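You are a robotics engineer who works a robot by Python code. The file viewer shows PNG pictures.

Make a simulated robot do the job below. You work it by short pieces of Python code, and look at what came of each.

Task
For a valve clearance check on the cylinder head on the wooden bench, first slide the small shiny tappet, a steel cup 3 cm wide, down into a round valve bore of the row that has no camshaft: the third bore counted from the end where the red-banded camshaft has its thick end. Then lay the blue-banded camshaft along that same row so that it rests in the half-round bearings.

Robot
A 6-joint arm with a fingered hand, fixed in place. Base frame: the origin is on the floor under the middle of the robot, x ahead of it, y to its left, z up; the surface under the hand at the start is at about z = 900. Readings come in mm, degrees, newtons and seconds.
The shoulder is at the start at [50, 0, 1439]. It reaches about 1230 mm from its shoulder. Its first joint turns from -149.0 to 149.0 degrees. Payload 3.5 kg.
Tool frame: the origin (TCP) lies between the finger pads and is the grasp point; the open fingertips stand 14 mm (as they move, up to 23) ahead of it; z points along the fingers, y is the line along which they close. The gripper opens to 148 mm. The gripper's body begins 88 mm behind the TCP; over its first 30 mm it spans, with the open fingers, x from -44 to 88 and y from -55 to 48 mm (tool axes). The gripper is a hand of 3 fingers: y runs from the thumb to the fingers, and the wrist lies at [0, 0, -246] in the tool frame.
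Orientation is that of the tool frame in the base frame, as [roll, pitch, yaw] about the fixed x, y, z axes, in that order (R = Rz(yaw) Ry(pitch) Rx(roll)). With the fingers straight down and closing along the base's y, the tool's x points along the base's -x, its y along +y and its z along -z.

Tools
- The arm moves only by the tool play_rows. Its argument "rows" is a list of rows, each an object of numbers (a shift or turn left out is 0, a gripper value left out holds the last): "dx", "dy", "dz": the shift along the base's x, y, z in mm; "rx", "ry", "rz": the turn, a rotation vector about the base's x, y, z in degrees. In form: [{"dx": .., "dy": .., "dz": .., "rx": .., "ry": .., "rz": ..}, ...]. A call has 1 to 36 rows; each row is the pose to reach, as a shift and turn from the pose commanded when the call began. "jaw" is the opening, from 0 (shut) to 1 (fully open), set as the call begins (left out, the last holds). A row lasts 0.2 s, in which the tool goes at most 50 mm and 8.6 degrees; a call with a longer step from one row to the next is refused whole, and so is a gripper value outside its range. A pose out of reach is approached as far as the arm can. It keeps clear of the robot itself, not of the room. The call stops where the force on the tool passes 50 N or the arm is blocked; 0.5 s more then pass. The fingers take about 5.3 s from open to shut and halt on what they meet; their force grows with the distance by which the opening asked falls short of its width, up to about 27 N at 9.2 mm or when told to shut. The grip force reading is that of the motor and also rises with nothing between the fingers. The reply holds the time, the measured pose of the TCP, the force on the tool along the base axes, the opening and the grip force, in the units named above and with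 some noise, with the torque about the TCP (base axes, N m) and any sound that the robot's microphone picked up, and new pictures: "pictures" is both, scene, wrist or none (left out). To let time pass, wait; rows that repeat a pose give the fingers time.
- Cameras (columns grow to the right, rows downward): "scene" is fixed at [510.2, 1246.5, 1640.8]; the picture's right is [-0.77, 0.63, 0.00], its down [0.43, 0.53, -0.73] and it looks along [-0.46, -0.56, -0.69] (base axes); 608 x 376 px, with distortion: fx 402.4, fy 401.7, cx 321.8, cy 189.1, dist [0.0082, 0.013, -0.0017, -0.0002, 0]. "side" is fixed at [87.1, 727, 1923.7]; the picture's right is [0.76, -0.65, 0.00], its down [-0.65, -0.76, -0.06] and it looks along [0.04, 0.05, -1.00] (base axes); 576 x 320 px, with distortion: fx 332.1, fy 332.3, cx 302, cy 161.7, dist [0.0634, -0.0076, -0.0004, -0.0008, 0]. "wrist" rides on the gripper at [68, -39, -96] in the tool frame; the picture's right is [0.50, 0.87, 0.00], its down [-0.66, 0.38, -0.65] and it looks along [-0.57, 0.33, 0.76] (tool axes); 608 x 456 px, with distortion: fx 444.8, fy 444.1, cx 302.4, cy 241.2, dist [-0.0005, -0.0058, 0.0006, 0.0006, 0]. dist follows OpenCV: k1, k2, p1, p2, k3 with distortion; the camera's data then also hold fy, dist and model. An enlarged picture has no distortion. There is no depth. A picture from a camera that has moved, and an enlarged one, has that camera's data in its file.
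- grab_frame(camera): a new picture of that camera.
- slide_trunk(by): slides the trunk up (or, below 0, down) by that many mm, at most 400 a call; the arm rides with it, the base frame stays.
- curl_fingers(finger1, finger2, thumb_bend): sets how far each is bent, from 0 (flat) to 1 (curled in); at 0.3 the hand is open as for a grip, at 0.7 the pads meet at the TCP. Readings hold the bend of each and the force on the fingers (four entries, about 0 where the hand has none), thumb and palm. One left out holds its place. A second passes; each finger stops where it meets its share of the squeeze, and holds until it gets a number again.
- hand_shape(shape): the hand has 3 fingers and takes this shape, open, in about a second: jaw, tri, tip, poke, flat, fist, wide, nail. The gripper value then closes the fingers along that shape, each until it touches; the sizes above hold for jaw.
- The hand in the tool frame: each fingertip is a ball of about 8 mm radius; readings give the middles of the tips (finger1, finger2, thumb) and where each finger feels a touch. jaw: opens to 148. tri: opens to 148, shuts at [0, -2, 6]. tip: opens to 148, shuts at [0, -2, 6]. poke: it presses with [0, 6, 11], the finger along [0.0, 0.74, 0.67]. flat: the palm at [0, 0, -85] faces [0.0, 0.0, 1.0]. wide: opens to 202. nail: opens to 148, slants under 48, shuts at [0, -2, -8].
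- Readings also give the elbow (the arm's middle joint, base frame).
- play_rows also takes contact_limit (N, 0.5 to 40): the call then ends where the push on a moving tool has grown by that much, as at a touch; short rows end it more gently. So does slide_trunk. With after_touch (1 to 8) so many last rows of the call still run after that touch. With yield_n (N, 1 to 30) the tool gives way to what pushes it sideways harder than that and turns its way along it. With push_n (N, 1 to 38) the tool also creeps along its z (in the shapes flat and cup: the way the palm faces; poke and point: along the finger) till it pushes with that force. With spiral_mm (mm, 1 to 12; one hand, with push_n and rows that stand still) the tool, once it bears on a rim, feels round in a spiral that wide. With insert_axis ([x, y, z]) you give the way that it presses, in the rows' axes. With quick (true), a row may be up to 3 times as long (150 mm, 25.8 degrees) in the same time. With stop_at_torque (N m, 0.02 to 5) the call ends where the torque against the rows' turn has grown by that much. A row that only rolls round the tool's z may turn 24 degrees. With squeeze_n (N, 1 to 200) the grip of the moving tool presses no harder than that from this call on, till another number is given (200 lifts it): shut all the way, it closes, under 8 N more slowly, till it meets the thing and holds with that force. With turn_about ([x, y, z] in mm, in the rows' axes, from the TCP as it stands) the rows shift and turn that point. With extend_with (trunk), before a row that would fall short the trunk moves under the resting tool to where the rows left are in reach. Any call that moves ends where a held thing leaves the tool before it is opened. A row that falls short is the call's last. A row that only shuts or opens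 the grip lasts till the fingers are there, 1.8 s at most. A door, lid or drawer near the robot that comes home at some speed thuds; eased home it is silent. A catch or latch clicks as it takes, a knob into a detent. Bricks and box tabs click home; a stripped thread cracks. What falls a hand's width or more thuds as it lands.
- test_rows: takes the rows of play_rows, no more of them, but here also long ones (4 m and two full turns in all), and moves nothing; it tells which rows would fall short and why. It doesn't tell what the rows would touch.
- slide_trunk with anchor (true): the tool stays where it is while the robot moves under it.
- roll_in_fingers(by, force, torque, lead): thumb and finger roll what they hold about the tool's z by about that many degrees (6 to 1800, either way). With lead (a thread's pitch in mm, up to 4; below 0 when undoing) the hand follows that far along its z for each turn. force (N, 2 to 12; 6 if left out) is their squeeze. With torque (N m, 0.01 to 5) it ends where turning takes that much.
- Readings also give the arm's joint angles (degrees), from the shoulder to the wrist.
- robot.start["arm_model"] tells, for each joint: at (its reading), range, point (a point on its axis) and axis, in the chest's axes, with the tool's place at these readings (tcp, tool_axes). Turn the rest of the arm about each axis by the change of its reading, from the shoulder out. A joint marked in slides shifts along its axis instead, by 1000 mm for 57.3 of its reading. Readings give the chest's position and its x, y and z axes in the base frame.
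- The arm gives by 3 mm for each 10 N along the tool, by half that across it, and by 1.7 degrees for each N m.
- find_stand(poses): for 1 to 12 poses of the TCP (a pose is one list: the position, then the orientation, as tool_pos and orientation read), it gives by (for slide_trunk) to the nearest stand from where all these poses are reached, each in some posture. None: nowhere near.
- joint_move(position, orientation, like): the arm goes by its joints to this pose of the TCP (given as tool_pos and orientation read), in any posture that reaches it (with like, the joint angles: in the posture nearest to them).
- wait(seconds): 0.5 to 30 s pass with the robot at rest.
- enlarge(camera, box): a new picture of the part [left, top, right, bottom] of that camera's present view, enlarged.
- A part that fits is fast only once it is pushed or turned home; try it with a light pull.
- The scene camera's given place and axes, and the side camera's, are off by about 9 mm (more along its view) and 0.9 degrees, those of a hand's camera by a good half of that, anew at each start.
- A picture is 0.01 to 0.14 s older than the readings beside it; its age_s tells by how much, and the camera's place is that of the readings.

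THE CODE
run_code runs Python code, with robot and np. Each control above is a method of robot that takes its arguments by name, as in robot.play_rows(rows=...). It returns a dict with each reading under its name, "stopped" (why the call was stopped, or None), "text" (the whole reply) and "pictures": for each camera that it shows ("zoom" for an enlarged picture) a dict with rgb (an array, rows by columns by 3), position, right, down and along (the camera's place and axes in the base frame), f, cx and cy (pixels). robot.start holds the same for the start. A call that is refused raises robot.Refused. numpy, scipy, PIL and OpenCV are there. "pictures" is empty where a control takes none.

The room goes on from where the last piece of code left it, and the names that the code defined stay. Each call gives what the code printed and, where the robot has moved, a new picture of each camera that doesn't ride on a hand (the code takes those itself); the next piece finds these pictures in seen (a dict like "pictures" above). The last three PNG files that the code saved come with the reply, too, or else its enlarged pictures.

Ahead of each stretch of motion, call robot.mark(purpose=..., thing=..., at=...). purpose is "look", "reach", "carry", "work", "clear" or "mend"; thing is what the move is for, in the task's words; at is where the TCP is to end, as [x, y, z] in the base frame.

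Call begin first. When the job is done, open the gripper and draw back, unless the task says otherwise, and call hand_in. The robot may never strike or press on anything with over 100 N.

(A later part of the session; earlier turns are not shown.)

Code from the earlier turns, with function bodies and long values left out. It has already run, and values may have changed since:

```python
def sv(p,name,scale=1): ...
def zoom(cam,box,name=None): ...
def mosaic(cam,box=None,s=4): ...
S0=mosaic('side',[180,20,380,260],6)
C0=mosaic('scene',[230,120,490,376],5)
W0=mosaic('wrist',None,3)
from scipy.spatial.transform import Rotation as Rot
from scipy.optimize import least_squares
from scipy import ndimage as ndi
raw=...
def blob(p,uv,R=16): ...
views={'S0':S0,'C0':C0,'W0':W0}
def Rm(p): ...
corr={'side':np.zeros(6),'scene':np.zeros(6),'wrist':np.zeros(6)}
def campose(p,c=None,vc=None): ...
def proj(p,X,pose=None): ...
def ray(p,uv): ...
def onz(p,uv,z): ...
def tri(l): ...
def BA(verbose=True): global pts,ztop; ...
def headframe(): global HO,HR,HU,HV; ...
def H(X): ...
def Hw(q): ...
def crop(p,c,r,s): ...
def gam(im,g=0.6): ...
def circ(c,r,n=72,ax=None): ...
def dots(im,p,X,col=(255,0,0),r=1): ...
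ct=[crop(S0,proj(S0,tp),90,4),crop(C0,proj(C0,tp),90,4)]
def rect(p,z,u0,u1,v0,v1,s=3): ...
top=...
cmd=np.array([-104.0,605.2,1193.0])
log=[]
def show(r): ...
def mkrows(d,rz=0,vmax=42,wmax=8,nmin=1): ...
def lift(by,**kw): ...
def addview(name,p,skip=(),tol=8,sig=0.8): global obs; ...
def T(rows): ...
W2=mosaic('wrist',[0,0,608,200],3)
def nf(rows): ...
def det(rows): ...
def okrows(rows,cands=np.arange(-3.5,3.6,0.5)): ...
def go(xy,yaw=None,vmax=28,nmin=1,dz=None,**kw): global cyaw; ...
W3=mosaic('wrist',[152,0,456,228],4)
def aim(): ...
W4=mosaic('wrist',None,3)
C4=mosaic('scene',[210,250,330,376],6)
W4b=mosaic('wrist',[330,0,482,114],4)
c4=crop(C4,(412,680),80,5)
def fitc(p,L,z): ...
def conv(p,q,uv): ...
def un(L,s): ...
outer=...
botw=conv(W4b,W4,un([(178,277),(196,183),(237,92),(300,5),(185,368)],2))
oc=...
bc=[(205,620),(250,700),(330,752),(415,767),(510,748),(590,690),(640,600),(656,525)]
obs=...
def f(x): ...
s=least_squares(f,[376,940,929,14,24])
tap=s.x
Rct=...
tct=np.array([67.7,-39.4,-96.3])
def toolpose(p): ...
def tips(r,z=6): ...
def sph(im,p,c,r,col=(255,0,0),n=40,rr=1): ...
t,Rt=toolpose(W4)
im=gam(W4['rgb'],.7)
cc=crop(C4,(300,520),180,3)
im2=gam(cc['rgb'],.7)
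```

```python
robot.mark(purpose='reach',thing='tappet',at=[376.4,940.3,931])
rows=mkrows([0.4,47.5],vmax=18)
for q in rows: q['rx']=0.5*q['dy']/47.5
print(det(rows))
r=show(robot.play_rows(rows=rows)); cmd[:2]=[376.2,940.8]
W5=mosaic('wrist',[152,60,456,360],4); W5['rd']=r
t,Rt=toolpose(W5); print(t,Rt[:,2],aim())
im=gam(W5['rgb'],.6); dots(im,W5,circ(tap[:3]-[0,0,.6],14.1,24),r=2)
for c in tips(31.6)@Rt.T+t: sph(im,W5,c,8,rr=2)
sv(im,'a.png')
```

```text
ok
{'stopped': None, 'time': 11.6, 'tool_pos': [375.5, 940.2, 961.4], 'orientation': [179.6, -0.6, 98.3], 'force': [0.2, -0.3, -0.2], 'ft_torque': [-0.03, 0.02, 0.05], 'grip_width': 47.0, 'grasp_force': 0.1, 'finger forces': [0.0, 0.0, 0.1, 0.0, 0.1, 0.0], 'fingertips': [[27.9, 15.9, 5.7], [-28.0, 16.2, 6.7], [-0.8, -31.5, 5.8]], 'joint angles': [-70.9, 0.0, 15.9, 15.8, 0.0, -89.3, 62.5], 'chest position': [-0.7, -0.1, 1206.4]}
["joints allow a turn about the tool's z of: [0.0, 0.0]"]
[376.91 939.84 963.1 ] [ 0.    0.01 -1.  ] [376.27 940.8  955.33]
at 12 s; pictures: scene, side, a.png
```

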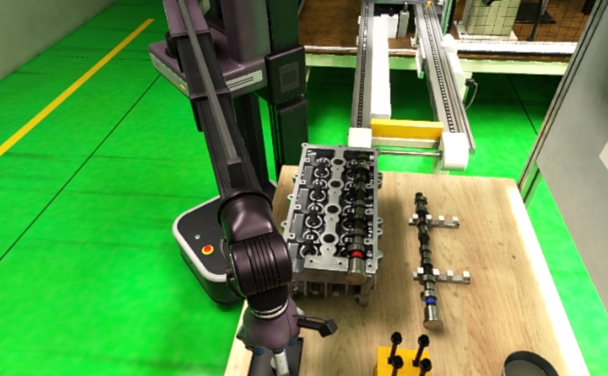

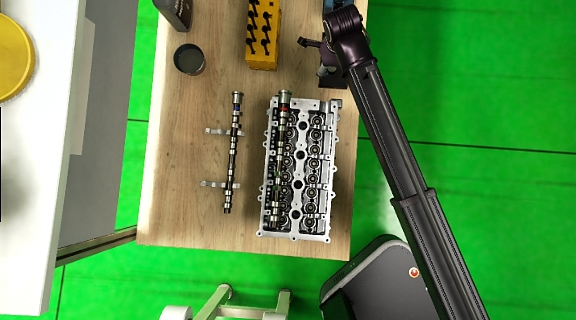

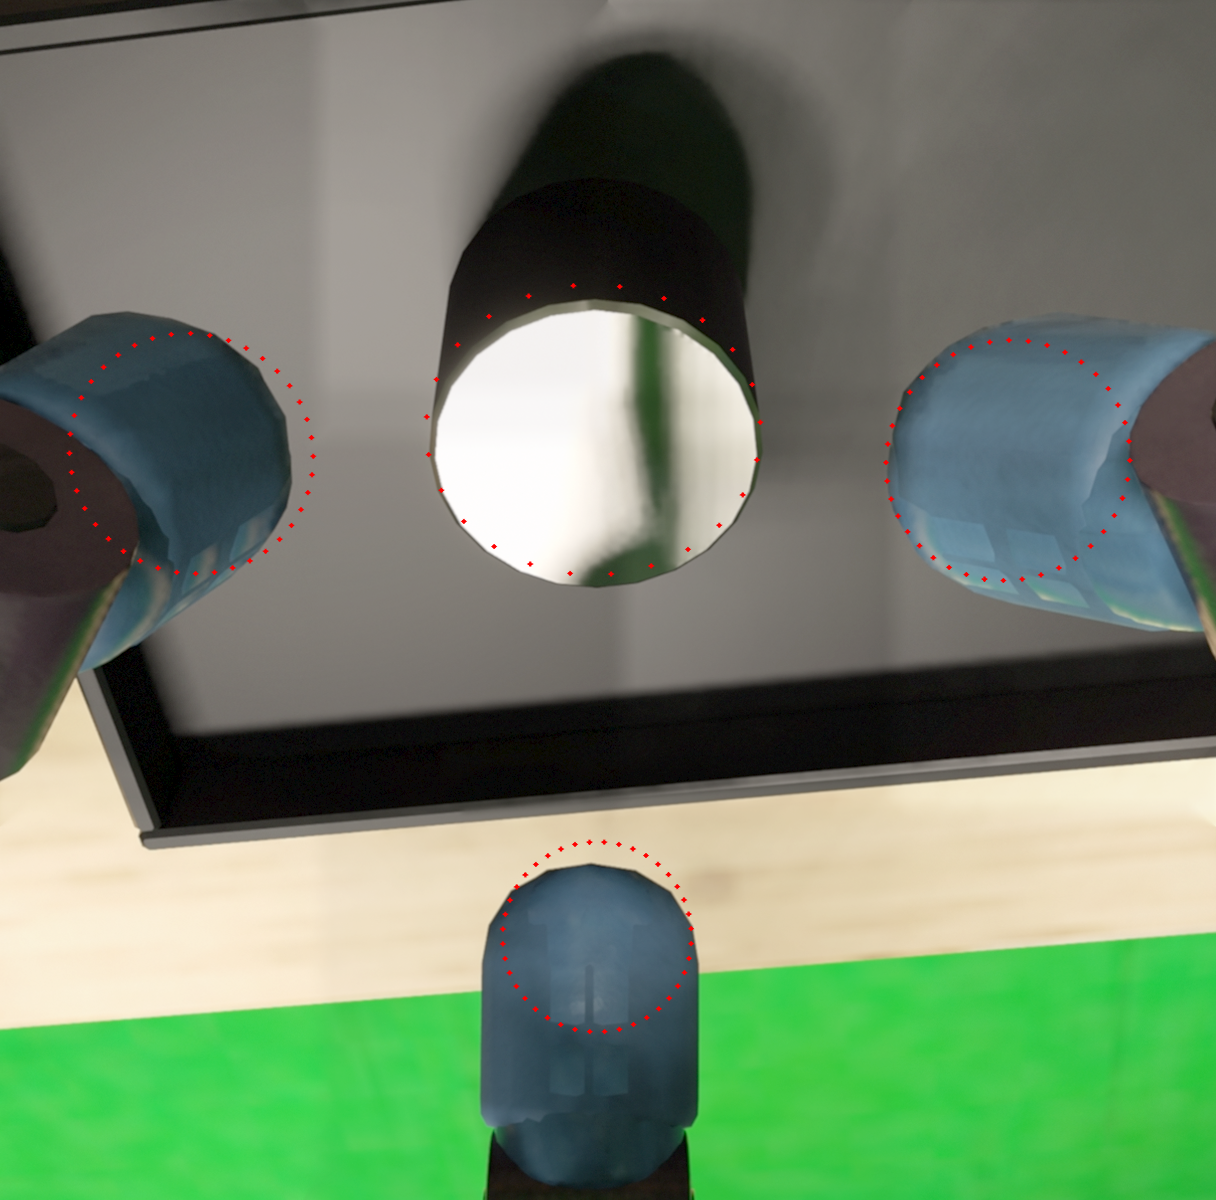

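```python
r=lift(-30.5)
W6=mosaic('wrist',[152,60,456,360],4); W6['rd']=r
t,Rt=toolpose(W6); print(t,Rt[:,2])
im=gam(W6['rgb'],.6); dots(im,W6,circ(tap[:3]-[0,0,.6],14.1,24),r=2)
sv(im,'a.png')
```

```text
{'stopped': None, 'time': 12.6, 'tool_pos': [377.0, 941.0, 930.4], 'orientation': [179.7, -0.7, 98.2], 'force': [0.5, 0.1, 1.3], 'ft_torque': [-0.02, 0.03, -0.01], 'grip_width': 47.0, 'grasp_force': 0.0, 'finger forces': [0.0, 0.1, 0.1, 0.1, 0.0, 0.0], 'fingertips': [[27.9, 15.9, 5.7], [-28.0, 16.2, 6.7], [-0.8, -31.5, 5.8]], 'joint angles': [-70.9, 0.0, 15.9, 15.8, 0.0, -89.3, 62.5], 'chest position': [-0.5, 0.2, 1176.2]}
[376.88 940.17 932.1 ] [ 0.    0.01 -1.  ]
at 13 s; pictures: scene, side, a.png
```

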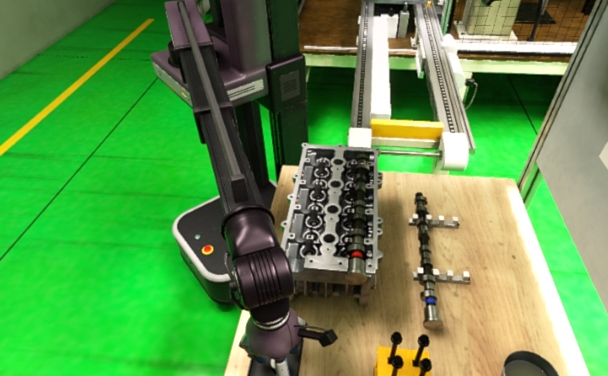

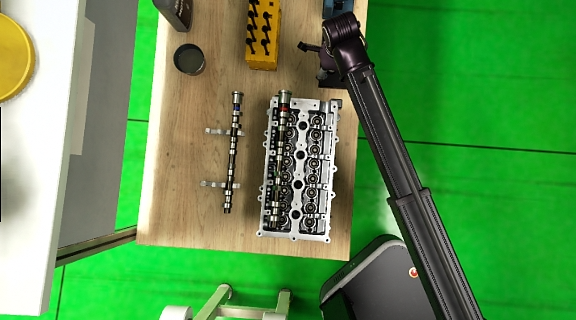

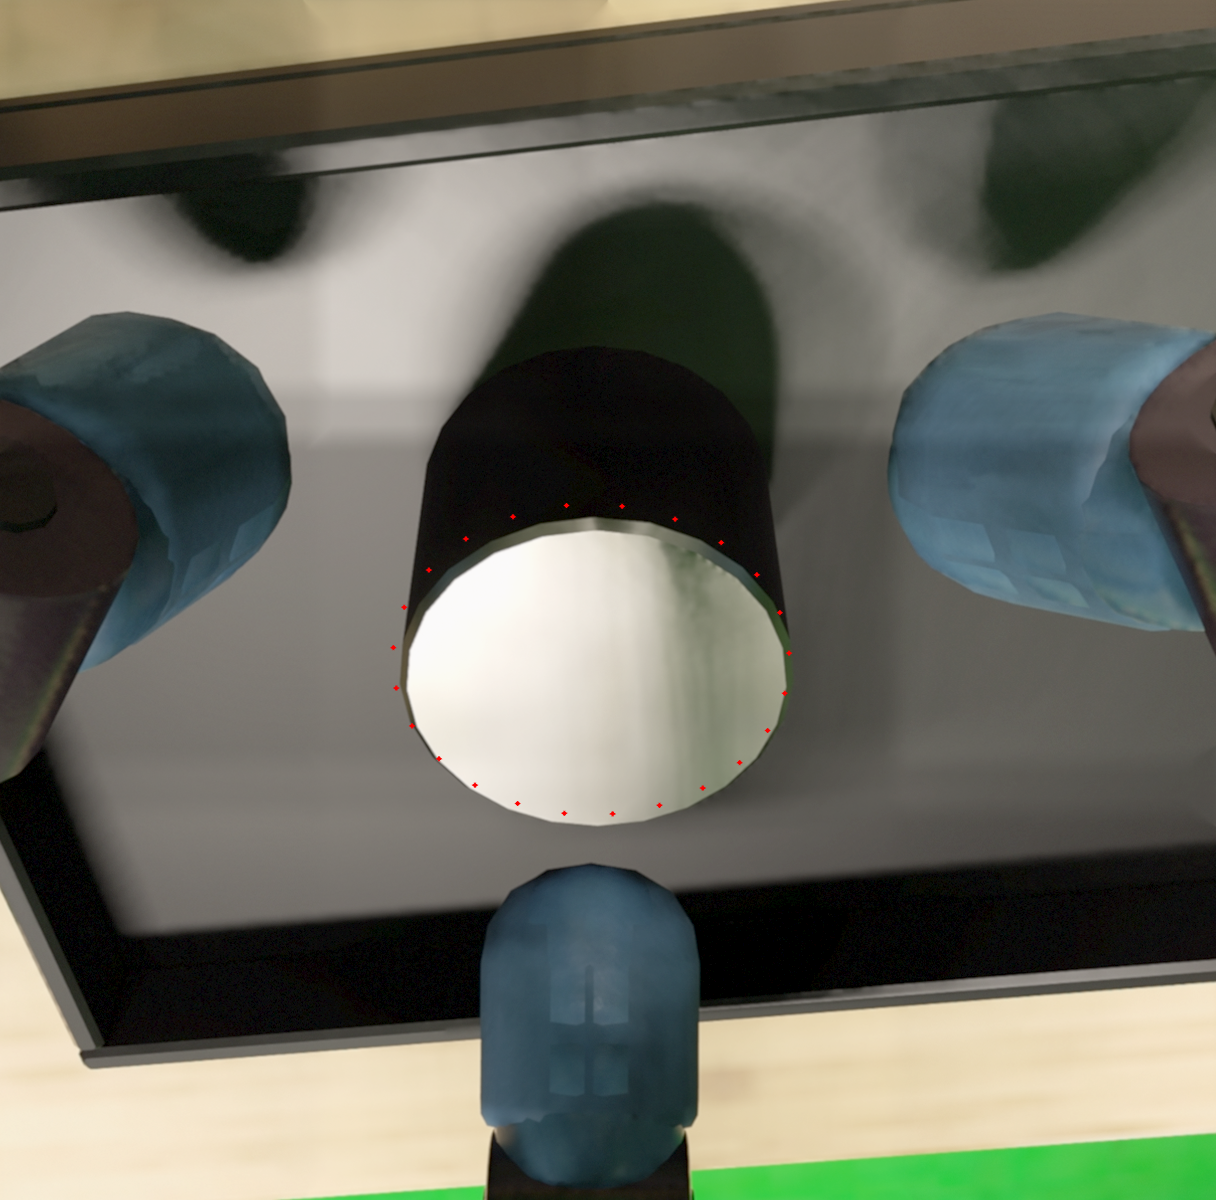

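```python
r=show(robot.play_rows(rows=[{}],jaw=0,squeeze_n=7))
W7=mosaic('wrist',[202,110,402,310],4); W7['rd']=r
im=gam(W7['rgb'],.6); dots(im,W7,circ(tap[:3]-[0,0,.6],14.1,24),r=2)
sv(im,'a.png')
```

```text
{'stopped': None, 'time': 14.4, 'tool_pos': [377.0, 940.9, 930.4], 'orientation': [179.7, -0.7, 98.2], 'force': [-0.1, 0.4, 0.1], 'ft_torque': [-0.01, 0.0, 0.02], 'grip_width': 23.7, 'grasp_force': 7.6, 'finger forces': [6.0, 6.6, 0.0, 0.1, 5.9, 0.0], 'fingertips': [[17.5, 10.4, 4.9], [-17.9, 9.9, 6.3], [0.2, -17.5, 5.1]], 'joint angles': [-70.9, 0.0, 15.9, 15.8, 0.0, -89.3, 62.5], 'chest position': [-0.5, 0.3, 1176.3]}
['mean force: [0.06, -0.01, 0.15]', 'touch: [[11.7, 8.1, 4.4], [-13.3, 8.8, 5.2], [-1.0, -11.6, 4.9]]', "joints allow a turn about the tool's z of: [110.0, -230.0]"]
at 14 s; pictures: scene, side, a.png
```

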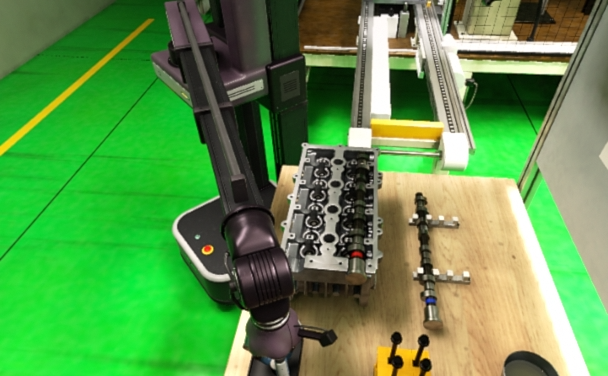

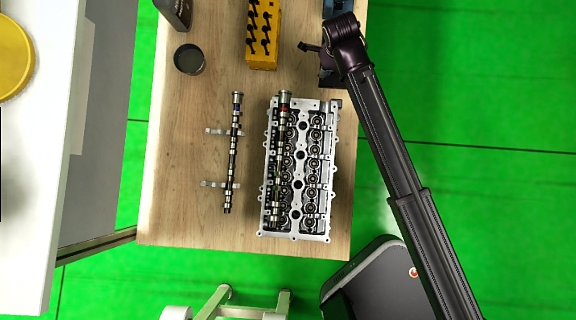

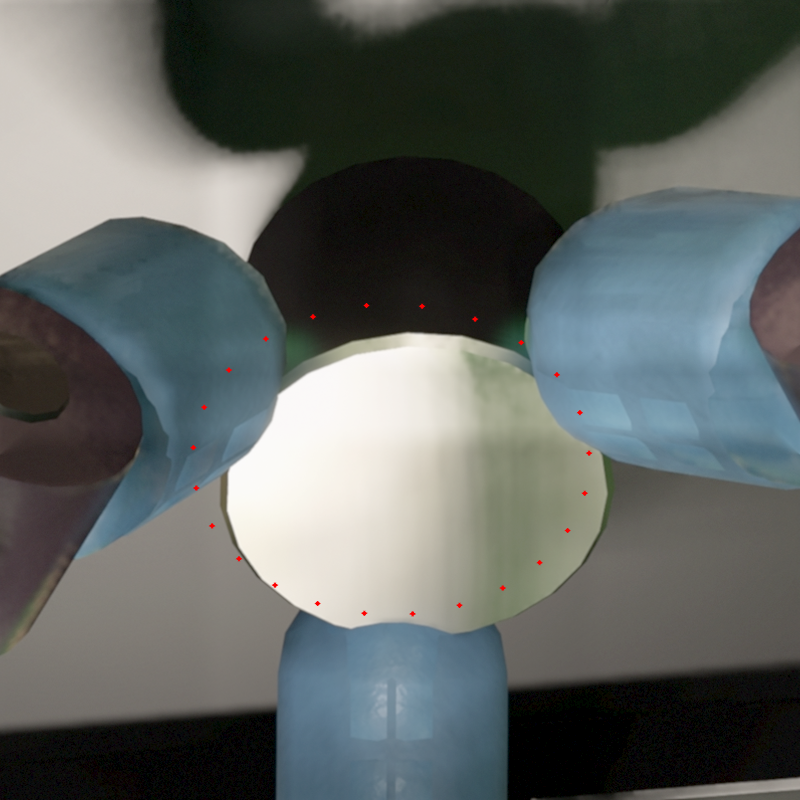

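```python
r=show(robot.play_rows(rows=[{}],squeeze_n=2.5))
W8=mosaic('wrist',[202,110,402,310],4); W8['rd']=r
im=gam(W8['rgb'],.6); dots(im,W7,circ(tap[:3]-[0,0,.6],14.1,24),r=2)
sv(im,'a.png')
```

```text
{'stopped': None, 'time': 15.3, 'tool_pos': [377.0, 941.0, 930.4], 'orientation': [179.7, -0.7, 98.2], 'force': [-0.7, -0.4, 0.1], 'ft_torque': [-0.01, -0.05, 0.0], 'grip_width': 23.7, 'grasp_force': 2.5, 'finger forces': [2.9, 3.2, 0.1, 0.1, 2.2, 0.1], 'fingertips': [[18.3, 10.7, 6.2], [-19.2, 11.5, 5.8], [0.3, -17.7, 6.3]], 'joint angles': [-70.9, 0.0, 15.9, 15.8, 0.0, -89.3, 62.5], 'chest position': [-0.4, 0.3, 1176.3]}
['mean force: [0.27, 0.25, -0.2]', 'touch: [[11.4, 9.8, 6.1], [-13.4, 9.5, 6.3], [-1.0, -11.2, 5.6]]', "joints allow a turn about the tool's z of: [110.0, -230.0]"]
at 15 s; pictures: scene, side, a.png
```

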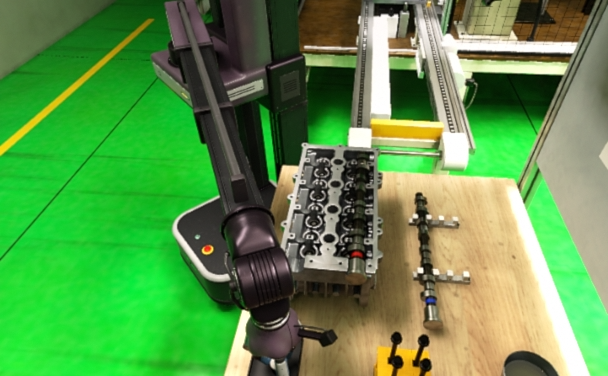

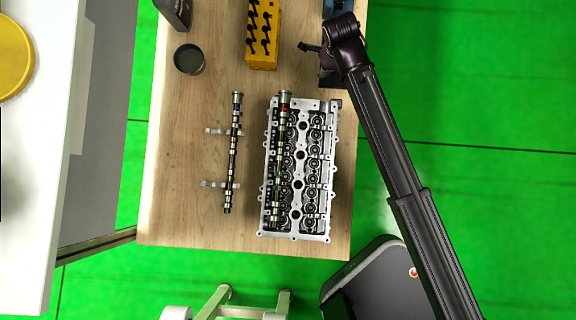

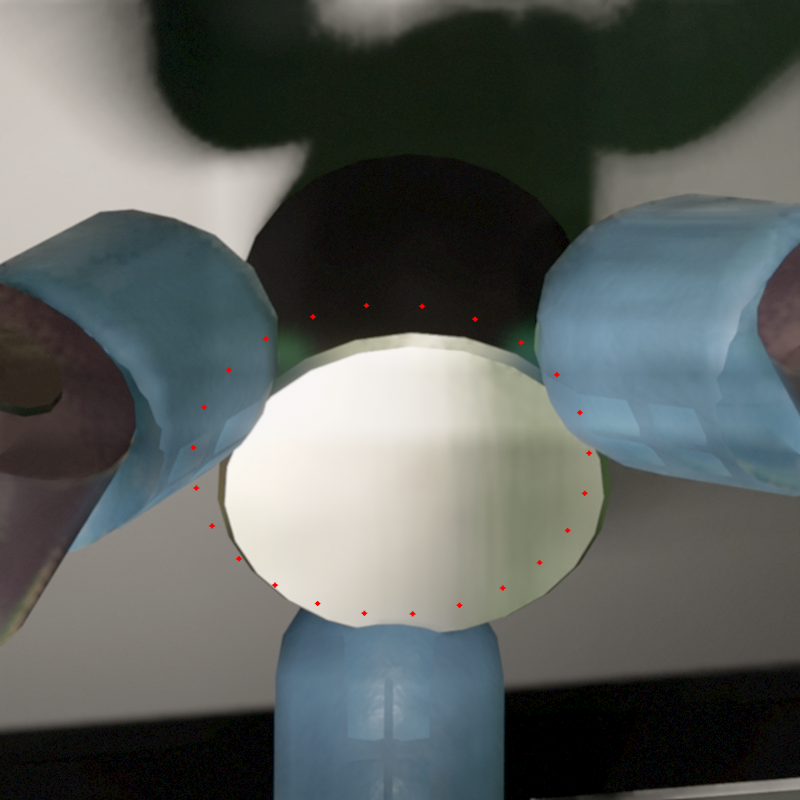

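```python
r=show(robot.play_rows(rows=[{}],jaw=23.3/148))
W8=mosaic('wrist',[202,110,402,310],4); W8['rd']=r
im=gam(W8['rgb'],.6); dots(im,W7,circ(tap[:3]-[0,0,.6],14.1,24),r=2)
sv(im,'a.png'); print(r['bend'])
```

```text
{'stopped': None, 'time': 15.9, 'tool_pos': [376.9, 941.0, 930.4], 'orientation': [179.7, -0.7, 98.2], 'force': [-1.0, 0.3, 0.7], 'ft_torque': [0.03, -0.01, -0.02], 'grip_width': 23.0, 'grasp_force': 0.0, 'finger forces': [0.9, 1.0, 0.0, 0.0, 0.8, 0.0], 'fingertips': [[18.5, 10.8, 5.9], [-19.2, 11.5, 5.8], [0.3, -17.7, 6.3]], 'joint angles': [-70.9, 0.0, 15.9, 15.8, 0.0, -89.3, 62.5], 'chest position': [-0.5, 0.2, 1176.3]}
['mean force: [0.49, 0.07, -0.24]', 'touch: [[12.3, 9.2, 6.9], [-11.6, 8.9, 5.8], [-0.7, -11.1, 6.0]]', "joints allow a turn about the tool's z of: [110.0, -230.0]"]
[0.63, 0.62, 0.65]
at 16 s; pictures: scene, side, a.png
```

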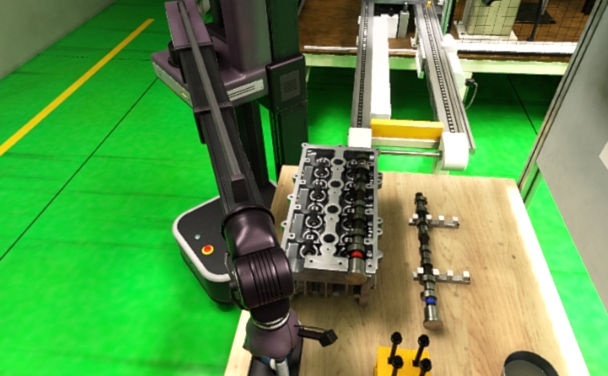

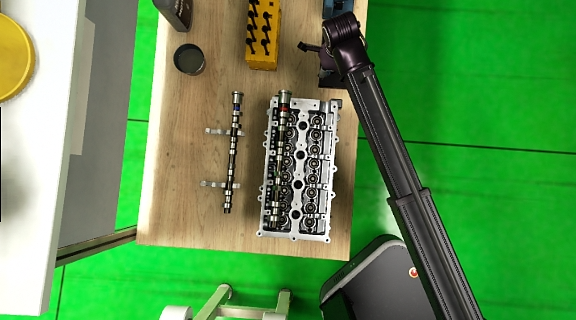

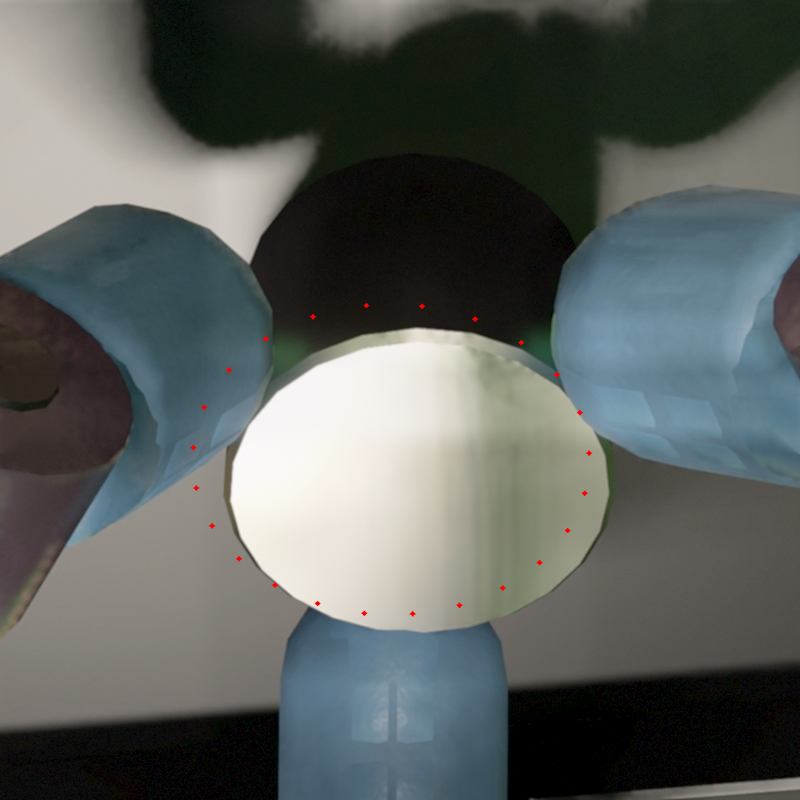

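```python
r=show(robot.play_rows(rows=[{}],jaw=0,squeeze_n=3.5))
bore=Hw([18.9,0,-21.2]); print(bore)
robot.mark(purpose='carry',thing='tappet',at=[float(bore[0]),float(bore[1]),1048])
r=lift(148)
W9=mosaic('wrist',[202,110,402,310],4); W9['rd']=r
im=gam(W9['rgb'],.6); dots(im,W7,circ(tap[:3]-[0,0,.6],14.1,24),r=2)
sv(im,'a.png'); print(r['bend'])
```

```text
{'stopped': None, 'time': 16.4, 'tool_pos': [377.0, 940.9, 930.4], 'orientation': [179.7, -0.6, 98.2], 'force': [-1.1, -0.6, -0.5], 'ft_torque': [-0.01, -0.01, -0.02], 'grip_width': 22.7, 'grasp_force': 3.8, 'finger forces': [2.7, 3.2, 0.0, 0.0, 3.0, 0.0], 'fingertips': [[17.6, 10.5, 5.7], [-17.9, 10.8, 5.8], [0.7, -17.1, 6.4]], 'joint angles': [-70.9, 0.0, 15.9, 15.8, 0.0, -89.3, 62.6], 'chest position': [-0.4, 0.3, 1176.3]}
['mean force: [-0.44, -0.33, -0.09]', 'touch: [[12.2, 9.2, 5.1], [-13.1, 8.9, 6.0], [-0.9, -11.0, 6.1]]', "joints allow a turn about the tool's z of: [110.0, -230.0]"]
[ 166.84  777.62 1017.55]
{'stopped': None, 'time': 18.6, 'tool_pos': [375.5, 940.5, 1079.1], 'orientation': [179.6, -0.7, 98.3], 'force': [0.0, -0.3, 0.1], 'ft_torque': [0.01, -0.01, 0.04], 'grip_width': 22.7, 'grasp_force': 3.0, 'finger forces': [3.4, 3.9, 0.0, 0.0, 2.5, 0.1], 'fingertips': [[17.9, 11.0, 5.5], [-17.9, 10.8, 5.8], [0.7, -17.1, 6.4]], 'joint angles': [-70.9, 0.0, 15.9, 15.8, 0.0, -89.3, 62.6], 'chest position': [-0.9, 1.0, 1325.0]}
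['touch: [[12.4, 10.4, 5.4], [-12.4, 8.3, 6.3], [-1.8, -11.3, 5.9]]']
[0.63, 0.63, 0.65]
at 19 s; pictures: scene, side, a.png
```

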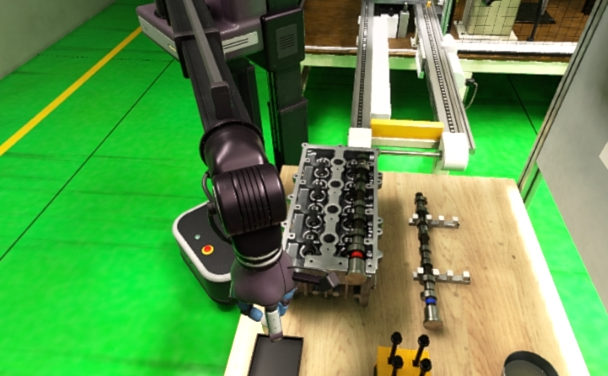

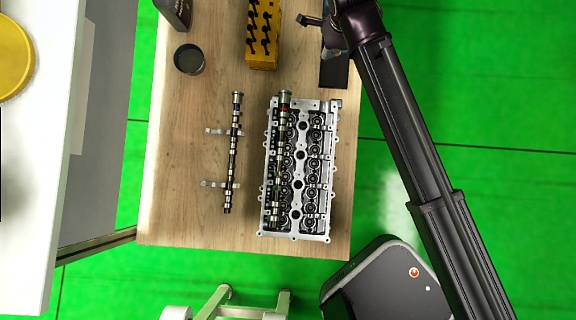

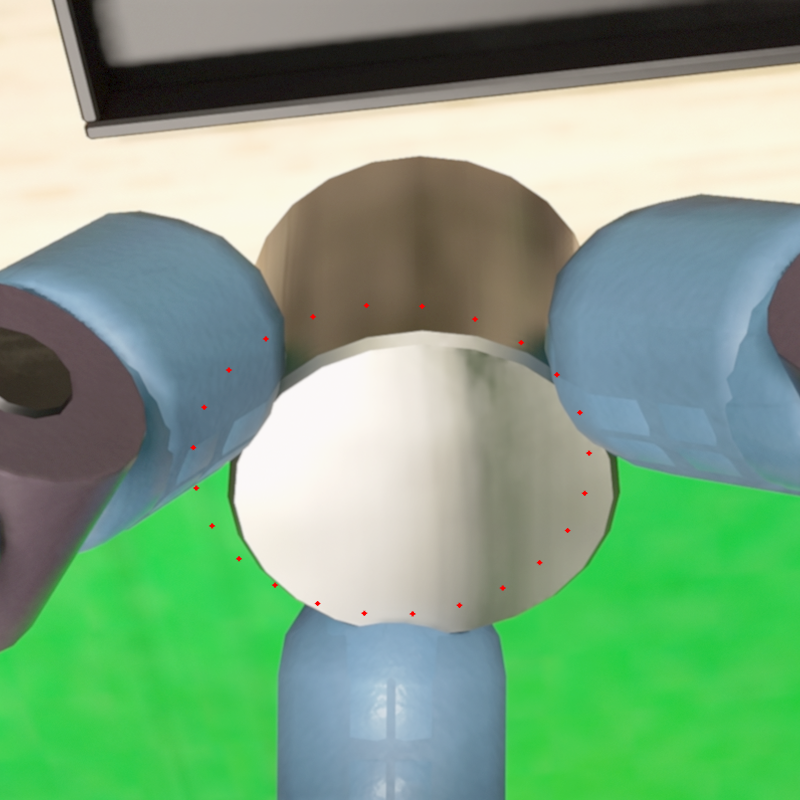

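```python
t,Rt=toolpose(W9)
L=[(228,493),(421,330),(620,490),(470,335),(372,338),(608,530),(585,567),(550,600),(505,622),(238,532),(262,570),(298,602),(345,625)]
c,R_,e=fitc(W9,L,t[2]-2.4); print(t,c,R_,e); off=c-t; print(off)
r=go(bore[:2]-off[:2],vmax=26)
W10=mosaic('wrist',None,3); W10['rd']=r
im=gam(W10['rgb'],.7); dots(im,W10,np.array([pts[n] for n in raw]),r=3); dots(im,W10,circ(bore,14.6,36),r=2); sv(im,'a.png')
```

```text
[ 376.77  940.21 1078.77] [ 379.46  939.87 1076.37] 14.17363978042128 0.1489479214619518
[ 2.7  -0.34 -2.4 ]
ok [-1.  -0.5  0.   0.5  1. ] dz 0.0 rows 16
{'stopped': None, 'time': 22.3, 'tool_pos': [164.7, 777.8, 1079.0], 'orientation': [179.6, -0.7, 98.3], 'force': [0.4, -0.3, -1.0], 'ft_torque': [0.01, -0.01, 0.0], 'grip_width': 22.9, 'grasp_force': 3.4, 'finger forces': [3.1, 3.4, 0.0, 0.0, 2.3, 0.1], 'fingertips': [[17.9, 11.0, 5.5], [-17.9, 10.8, 5.8], [0.7, -17.1, 6.4]], 'joint angles': [-81.6, 0.0, 9.9, 9.8, -0.2, -89.3, 73.3], 'chest position': [-0.9, 0.9, 1325.0]}
['touch: [[12.3, 9.0, 5.4], [-13.7, 10.1, 6.3], [-0.6, -11.4, 5.9]]', "joints allow a turn about the tool's z of: [90.0, -240.0]"]
at 22 s; pictures: scene, side, a.png
```

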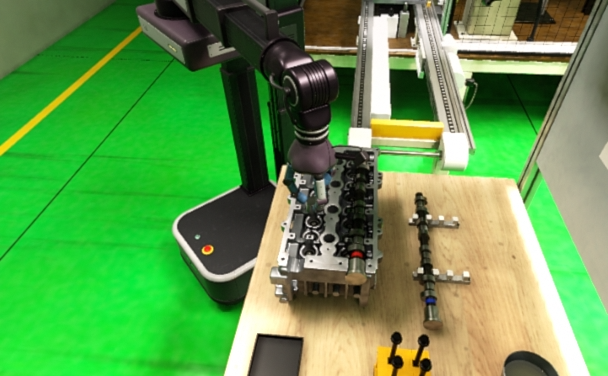

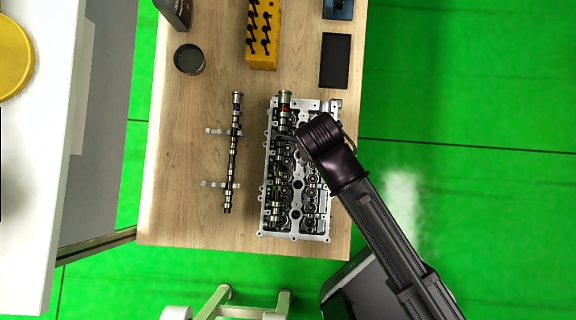

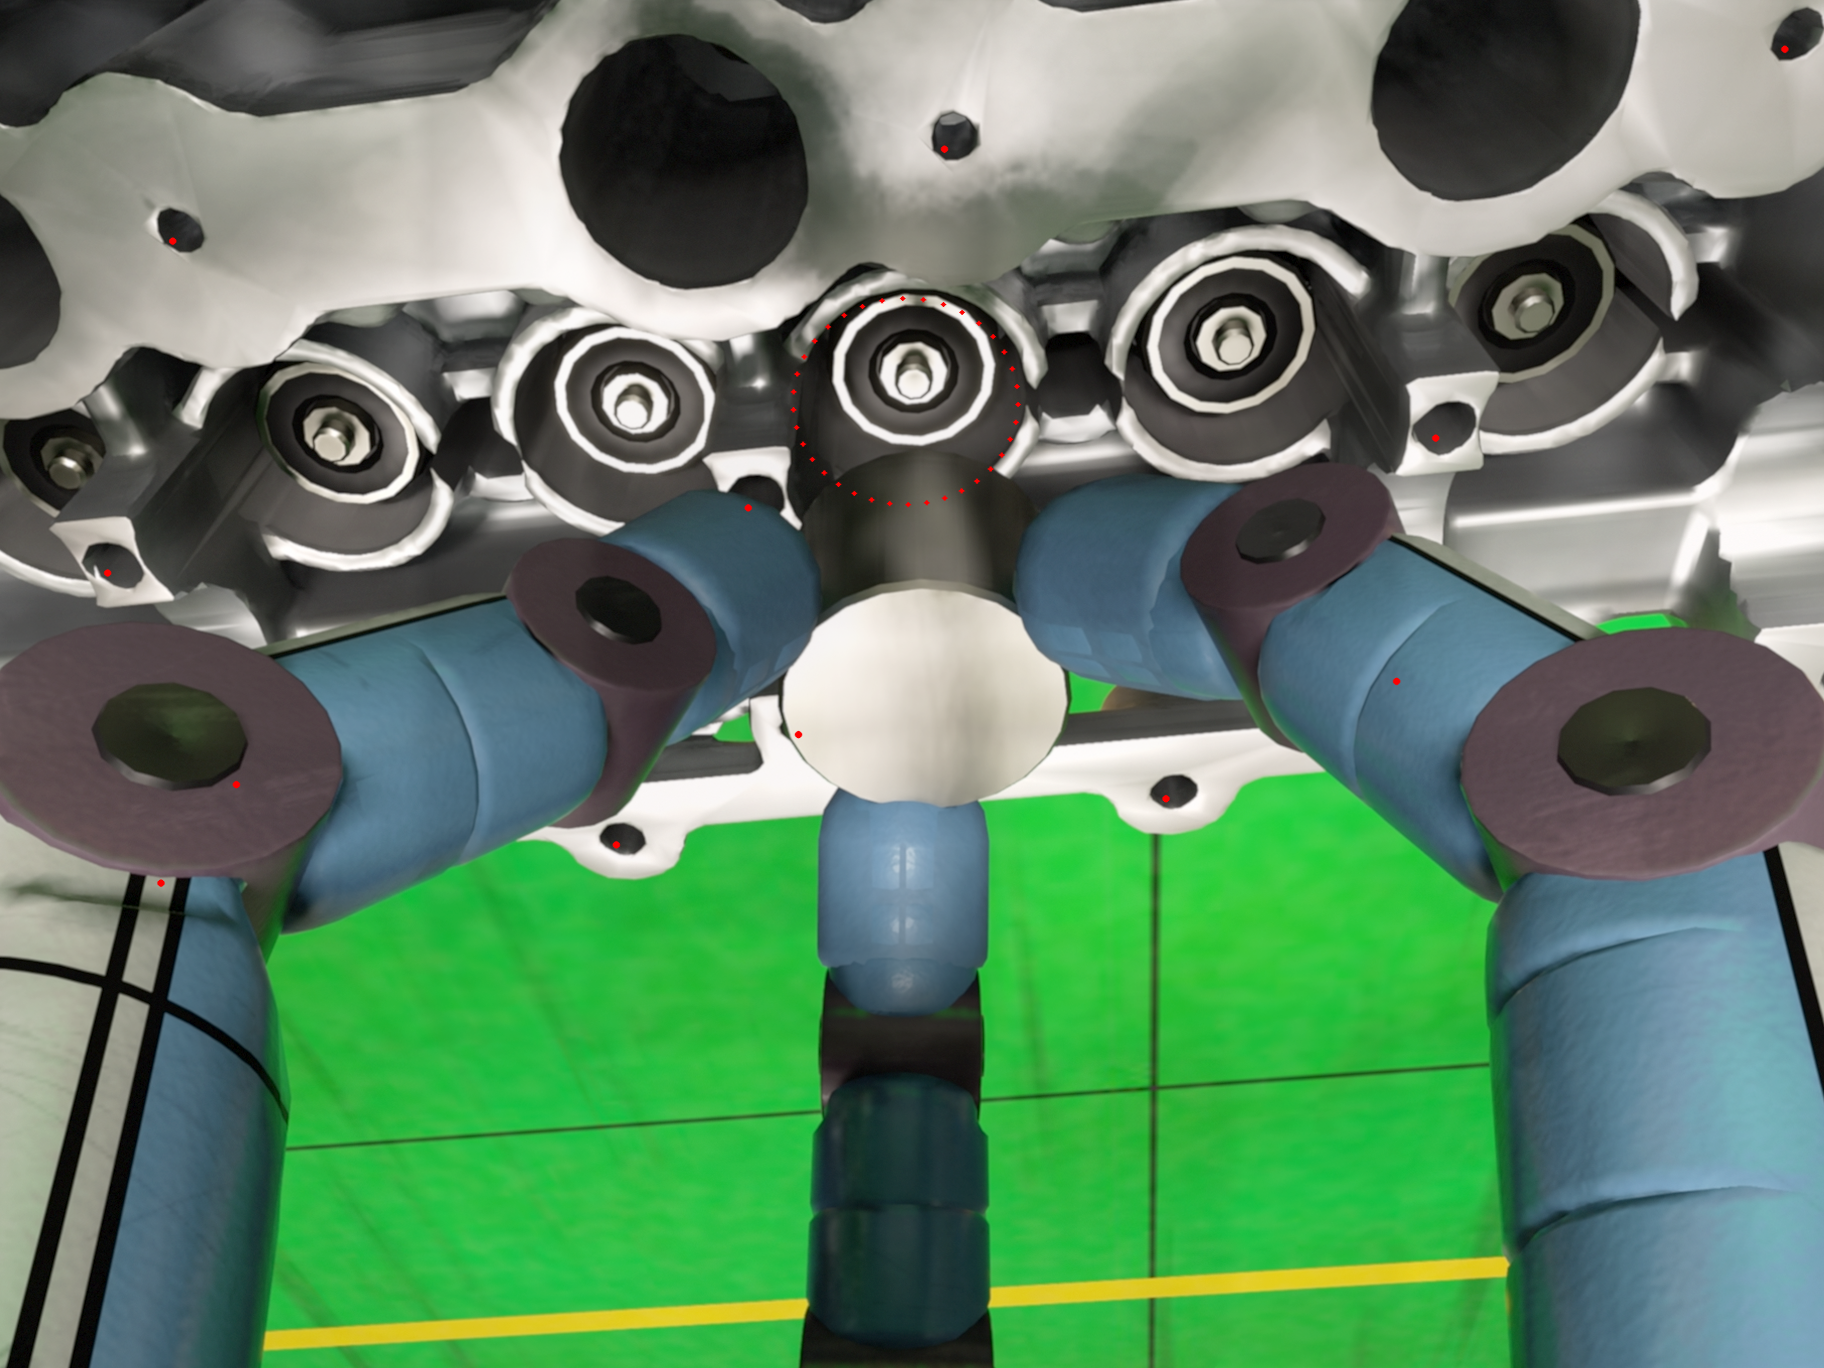

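```python
from scipy.optimize import minimize
def samp(p,uv):
    if 'g' not in p or p['g'].shape!=p['rgb'].shape[:2]: p['g']=ndi.gaussian_filter(np.sqrt(p['rgb'].astype(float).mean(2)),0.8)
    return ndi.map_coordinates(p['g'],[uv[...,1],uv[...,0]],order=1,mode='nearest')
def ringscore(p,c,R):
    a=samp(p,proj(p,circ(c,R,96))); b=samp(p,proj(p,circ(c,R-1.2,96))); d=samp(p,proj(p,circ(c,R+1.2,96)))
    return np.mean(np.clip(a-np.maximum(b,d),0,None)**0.7)
def ringfit(p,c0,R,span=2.5):
    g=np.arange(-span,span+.01,0.4)
    best=max(((ringscore(p,c0+[a,b,0],R),a,b) for a in g for b in g))
    s=minimize(lambda x:-ringscore(p,c0+[x[0],x[1],0],R),best[1:],method='Nelder-Mead',options=dict(initial_simplex=np.array(best[1:])+np.array([[0,0],[.2,0],[0,.2]])))
    return c0+[*s.x,0],-s.fun
c0=Hw([19,0,-29])
for R in (10.4,10.7,11,11.3,11.6,11.9): print(R,[round(ringfit(p,c0,R)[1],2) for p in (S0,W2,W10)])
C10=mosaic('scene',[270,170,371,233],6)
cc=crop(C10,proj(C10,bore+[0,0,45]),110,4); sv(gam(cc['rgb'],.6),'a.png')
```

```text
10.4 [np.float64(2.83), np.float64(3.16), np.float64(3.94)]
10.7 [np.float64(1.68), np.float64(1.76), np.float64(2.2)]
11 [np.float64(1.43), np.float64(1.44), np.float64(1.83)]
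11.3 [np.float64(1.3), np.float64(1.28), np.float64(1.65)]
11.6 [np.float64(1.37), np.float64(1.16), np.float64(1.64)]
11.9 [np.float64(1.28), np.float64(1.09), np.float64(1.58)]
at 22 s; pictures: a.png
```

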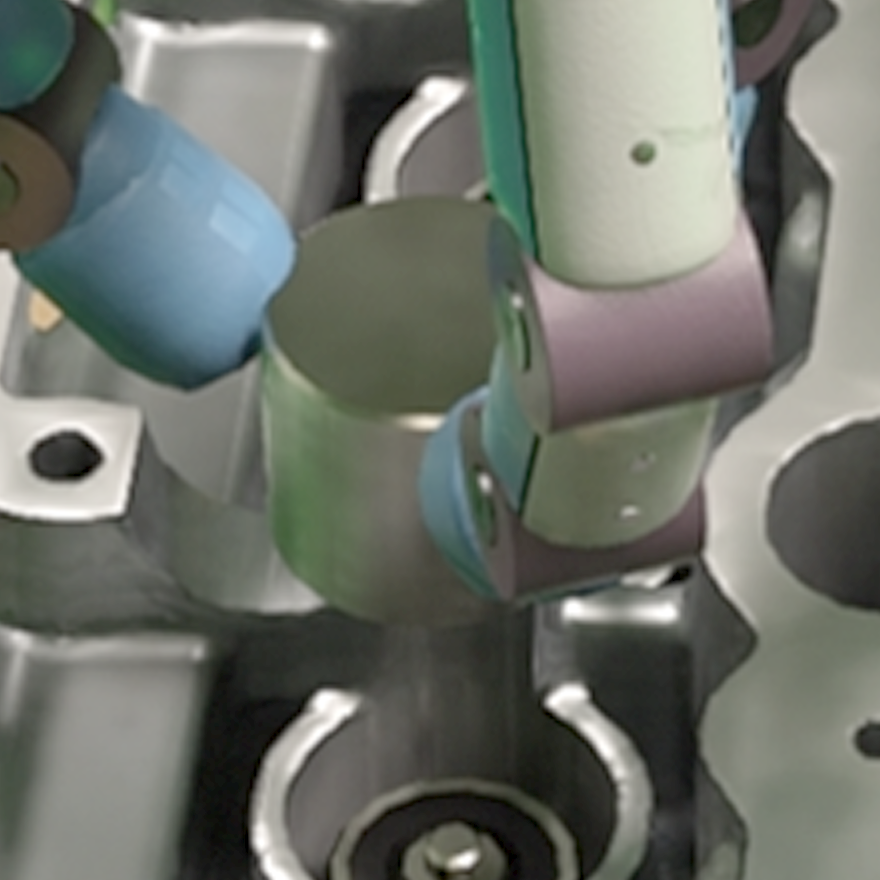

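```python
for R in (9.8,10,10.2,10.4): print(R,[round(float(ringfit(p,c0,R)[1]),2) for p in (S0,W2,W10)])
VU={1:99,2:61,3:19,4:-19,5:-61,6:-99,7:-141,8:-179}
def addrings(name,ks,sig=0.5,R=10.15):
    global obs
    p=views[name]
    for k in ks:
        n='ring%d'%k; c=pts[n] if n in pts else Hw([VU[k],0,-29])
        c,sc=ringfit(p,c,R)
        obs=[o for o in obs if not(o[0]==n and o[1]==name)]+[(n,name,proj(p,c),sig)]
        print(name,k,round(sc,1),end='; ')
    print()
addview('W10',W10,skip=[n for n in raw if n not in('m2','m3','E1i','E3i','e1','e2')],tol=22,sig=1.5)
have=[o[0] for o in obs if o[1]=='W10']
for n,uv in dict(m2=(955,135),m3=(180,230),m1=(1798,32),E1i=(1446,428),E3i=(112,566),e1=(1174,791),e2=(623,839)).items():
    if n not in have: obs.append((n,'W10',np.array(uv,float),2))
addrings('S0',range(1,9)); addrings('C0',(3,5,7)); addrings('W0',(6,8)); addrings('W1',(2,4,6,7,8)); addrings('W2',(2,3)); addrings('W10',(1,2,3,4,5))
import inspect
VS=np.array([.8,.8,.8,.12,.12,.12])
def BA(verbose=True):
    global pts,ztop
    names=sorted({o[0] for o in obs if sum(1 for q in obs if q[0]==o[0])>1})
    wv=[k for k in views if views[k]['cam']=='wrist']
    X0=[tri([(views[o[1]],o[2]) for o in obs if o[0]==n])[0] for n in names]
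    cams=['side','scene','wrist']
    x0=np.concatenate([corr[c] for c in cams]+[views[k].get('vc',np.zeros(6)) for k in wv]+X0+[[ztop]])
    o0=18+6*len(wv)
    byv={vn:[o for o in obs if o[1]==vn and o[0] in names] for vn in views}
    idx={vn:[names.index(o[0]) for o in byv[vn]] for vn in views}
    pl=[i for i,n in enumerate(names) if n in raw]
    def res(x,det=False):
        X=x[o0:-1].reshape(-1,3); out=[];dd={}
        for vn,p in views.items():
            if not byv[vn]: continue
            c=x[6*cams.index(p['cam']):][:6]
            vc=x[18+6*wv.index(vn):][:6] if vn in wv else np.zeros(6)
            e=proj(p,X[idx[vn]],campose(p,c,vc))-np.array([o[2] for o in byv[vn]])
            dd[vn]=e
            out.append((e/np.array([o[3] for o in byv[vn]])[:,None]).ravel())
        if det: return dd
        out.append(x[0:6]/np.array([4.5,4.5,8,.5,.5,.5]));out.append(x[6:12]/np.array([4.5,4.5,8,.5,.5,.5]));out.append(x[12:18]/np.array([2.5,2.5,4.5,.3,.3,.3]))
        out.append((x[18:o0].reshape(-1,6)/VS).ravel())
        out.append((X[pl,2]-x[-1])/0.1)
        return np.concatenate(out)
    s=least_squares(res,x0,loss='soft_l1',f_scale=2,x_scale='jac'); x=s.x
    for i,c in enumerate(cams): corr[c]=x[6*i:6*i+6]
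    for i,vn in enumerate(wv): views[vn]['vc']=x[18+6*i:24+6*i]
    pts=dict(zip(names,x[o0:-1].reshape(-1,3))); ztop=x[-1]
    if verbose:
        for vn,e in res(x,True).items():
            n=np.linalg.norm(e,axis=1); print(vn,len(n),'rms',np.sqrt((n**2).mean()).round(2),'max',n.max().round(1),byv[vn][n.argmax()][0],views[vn].get('vc',''))
        print(corr)
BA(); headframe()
for k in range(1,9): print(k,H(pts['ring%d'%k]))
cw10=crop(W10,(925,540),290,2); sv(gam(cw10['rgb'],.5),'a.png')
```

```text
9.8 [3.68, 3.59, 4.45]
10 [4.17, 4.18, 5.02]
10.2 [3.88, 4.02, 4.88]
10.4 [2.83, 3.16, 3.94]
W10 ['E3i', 'E1i', 'm2', 'm3', 'e1', 'e2']
S0 1 3.4; S0 2 3.9; S0 3 4.0; S0 4 3.9; S0 5 3.7; S0 6 3.6; S0 7 3.6; S0 8 3.1; 
C0 3 1.4; C0 5 1.1; C0 7 0.7; 
W0 6 1.2; W0 8 1.6; 
W1 2 0.9; W1 4 1.6; W1 6 2.2; W1 7 2.9; W1 8 4.0; 
W2 2 3.3; W2 3 4.1; 
W10 1 1.2; W10 2 4.5; W10 3 5.0; W10 4 4.1; W10 5 2.1; 
S0 44 rms 0.32 max 1.2 E4i 
C0 40 rms 0.24 max 0.8 tray 
W0 29 rms 0.2 max 0.4 R2i [ 0.07 -0.5   0.62  0.04 -0.04 -0.04]
W1 31 rms 0.17 max 0.4 m1 [ 0.15 -0.08  0.19 -0.03  0.    0.07]
W2 13 rms 0.17 max 0.3 m1 [-0.08  0.   -0.66  0.01  0.03 -0.14]
W3 2 rms 1.41 max 1.5 tray [ 0.05 -0.02 -0.1  -0.    0.01 -0.  ]
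W4 2 rms 0.29 max 0.4 tray [ 0.25 -0.04 -0.09 -0.    0.02 -0.  ]
W10 12 rms 0.46 max 1.2 m1 [-0.34  0.58  0.02 -0.02 -0.04  0.04]
{'side': array([ 1.96, -5.53, -6.8 , -0.32, -0.59, -0.14]), 'scene': array([-7.55,  0.23,  3.6 ,  0.95, -0.44,  0.22]), 'wrist': array([ 1.16, -0.8 , -0.73, -0.03, -0.16, -0.4 ])}
head dir 45.00536513672888 pitch 79.94529451153225 origin [ 154.38  764.43 1038.79]
1 [ 98.76  -0.2  -28.31]
2 [ 61.04  -0.04 -28.28]
3 [ 19.03  -0.02 -28.43]
4 [-18.96  -0.03 -28.35]
5 [-60.91  -0.03 -28.15]
6 [-98.84  -0.06 -28.29]
7 [-140.85   -0.02  -28.35]
8 [-178.83   -0.01  -28.4 ]
at 22 s; pictures: a.png
```

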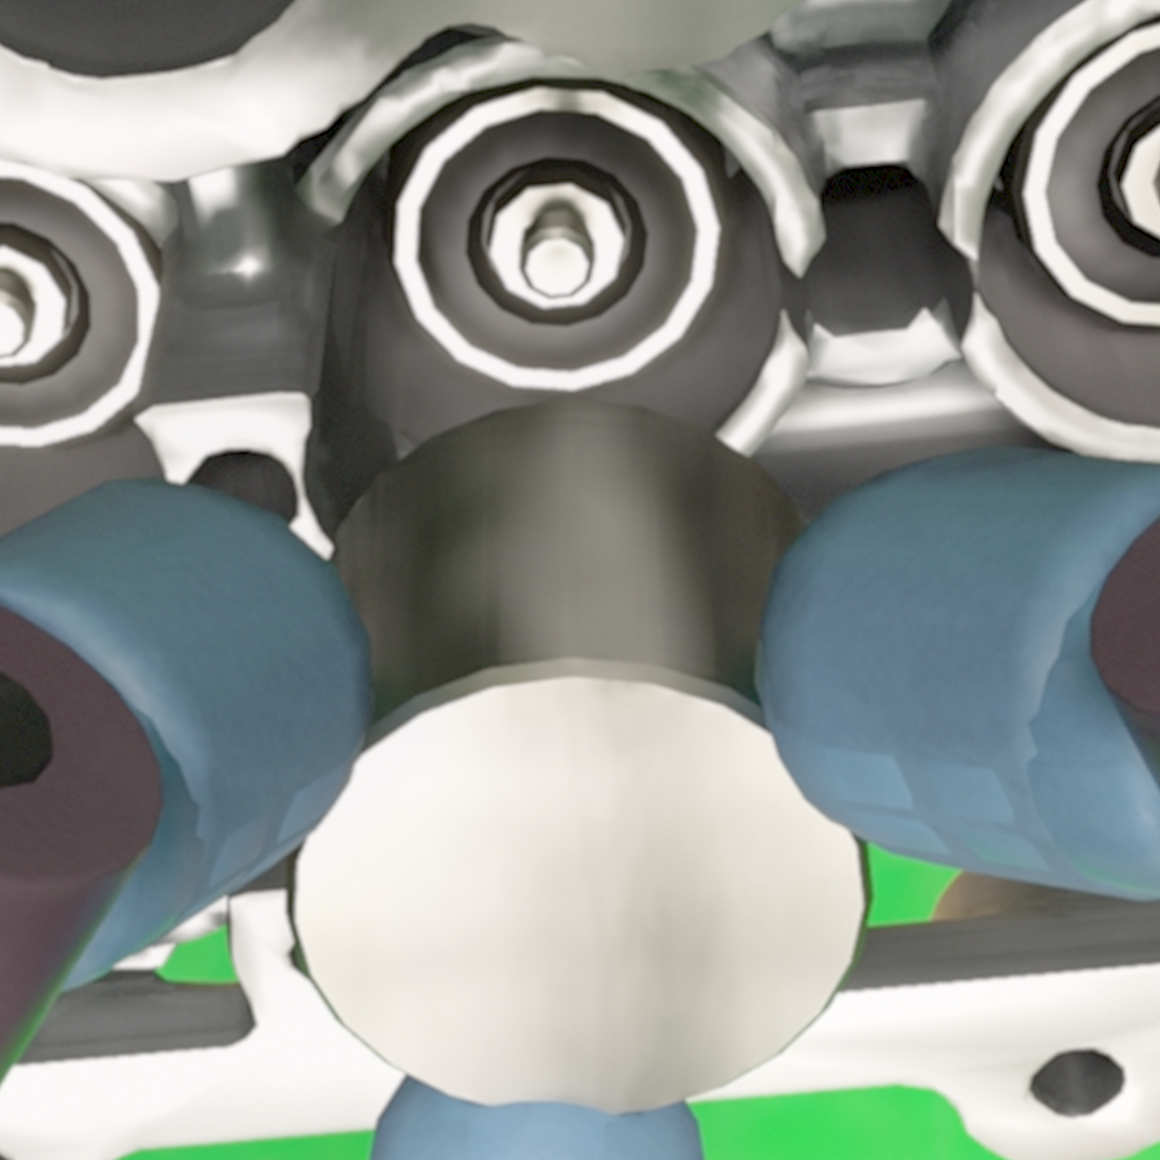

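```python
tw=[(572,658),(645,665),(712,683),(500,668),(435,692),(285,895),(291,945),(872,885),(866,935),(378,1062),(790,1050),(720,1094)]
bw=[(573,397),(640,405),(700,428),(758,459),(795,500),(503,407),(440,432),(385,468),(345,510)]
tc=[(300,240),(360,207),(430,196),(490,206),(261,335),(275,365),(315,403),(370,423),(420,428)]
bc=[(275,545),(295,578),(340,608),(420,626),(470,620)]
def fittap(sets,x0=(19,0,38,14.1,23.5,0,0)):
    def f(x):
        out=[]; n=HR@np.array([x[5],x[6],1]); n/=np.linalg.norm(n)
        for p,l,kind,w in sets:
            c=Hw(x[:3])-n*(0.6 if kind=='t' else x[4])
            for uv in l:
                t,d=ray(p,uv); X=t+d*((c-t)@n)/(d@n); out.append((np.linalg.norm(X-c)-x[3])*w)
        return np.array(out)
    s=least_squares(f,x0,loss='soft_l1',f_scale=0.2); x=s.x
    print('top',x[:3],'R,H',x[3:5],'tilt deg',np.degrees(x[5:]),'bottom',x[:3]-x[4]*np.array([x[5],x[6],1]),'max',np.abs(s.fun).max().round(2))
    return x
x=fittap([(cw10,tw,'t',1),(cw10,bw,'b',1),(cc,tc,'t',.6),(cc,bc,'b',.6)])
# bore wall in the wrist picture
for z in (-20,-21,-22):
    c,R_,e=fitc(cw10,[(342,215),(375,162),(430,113),(490,86),(670,101),(735,155),(775,230),(782,320),(768,365),(722,435)],ztop+z); print(z,H(c),R_,e)
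print('post',[H(onz(cw10,uv,ztop)) for uv in [(308,395),(305,480),(333,552),(135,413)]])
t,Rt=toolpose(W10); print('tool',H(t),[H(t+Rt@q) for q in np.array(log[-1]['fingertips'])])
im=rect(W10,0,-30,70,-30,60,9); sv(im,'a.png')
```

```text
top [19.44 -0.76 40.49] R,H [14.04 23.83] tilt deg [-0.29 -0.07] bottom [19.56 -0.73 16.66] max 0.37
-20 [ 19.02   0.28 -20.  ] 14.717479542812656 0.1707524265645155
-21 [ 18.98  -0.23 -21.  ] 14.810852908742014 0.1718357458493358
-22 [ 18.93  -0.73 -22.  ] 14.904226274671533 0.17291906513883504
post [array([5.08, 6.08, 0.  ]), array([3.95, 0.57, 0.  ]), array([ 4.77, -4.53,  0.  ]), array([-5.06,  6.1 ,  0.  ])]
tool [17.5   1.5  40.89] [array([37.09,  9.28, 35.64]), array([ 15.52, -19.29,  34.98]), array([ 4.29, 12.31, 34.37])]
at 22 s; pictures: a.png
```

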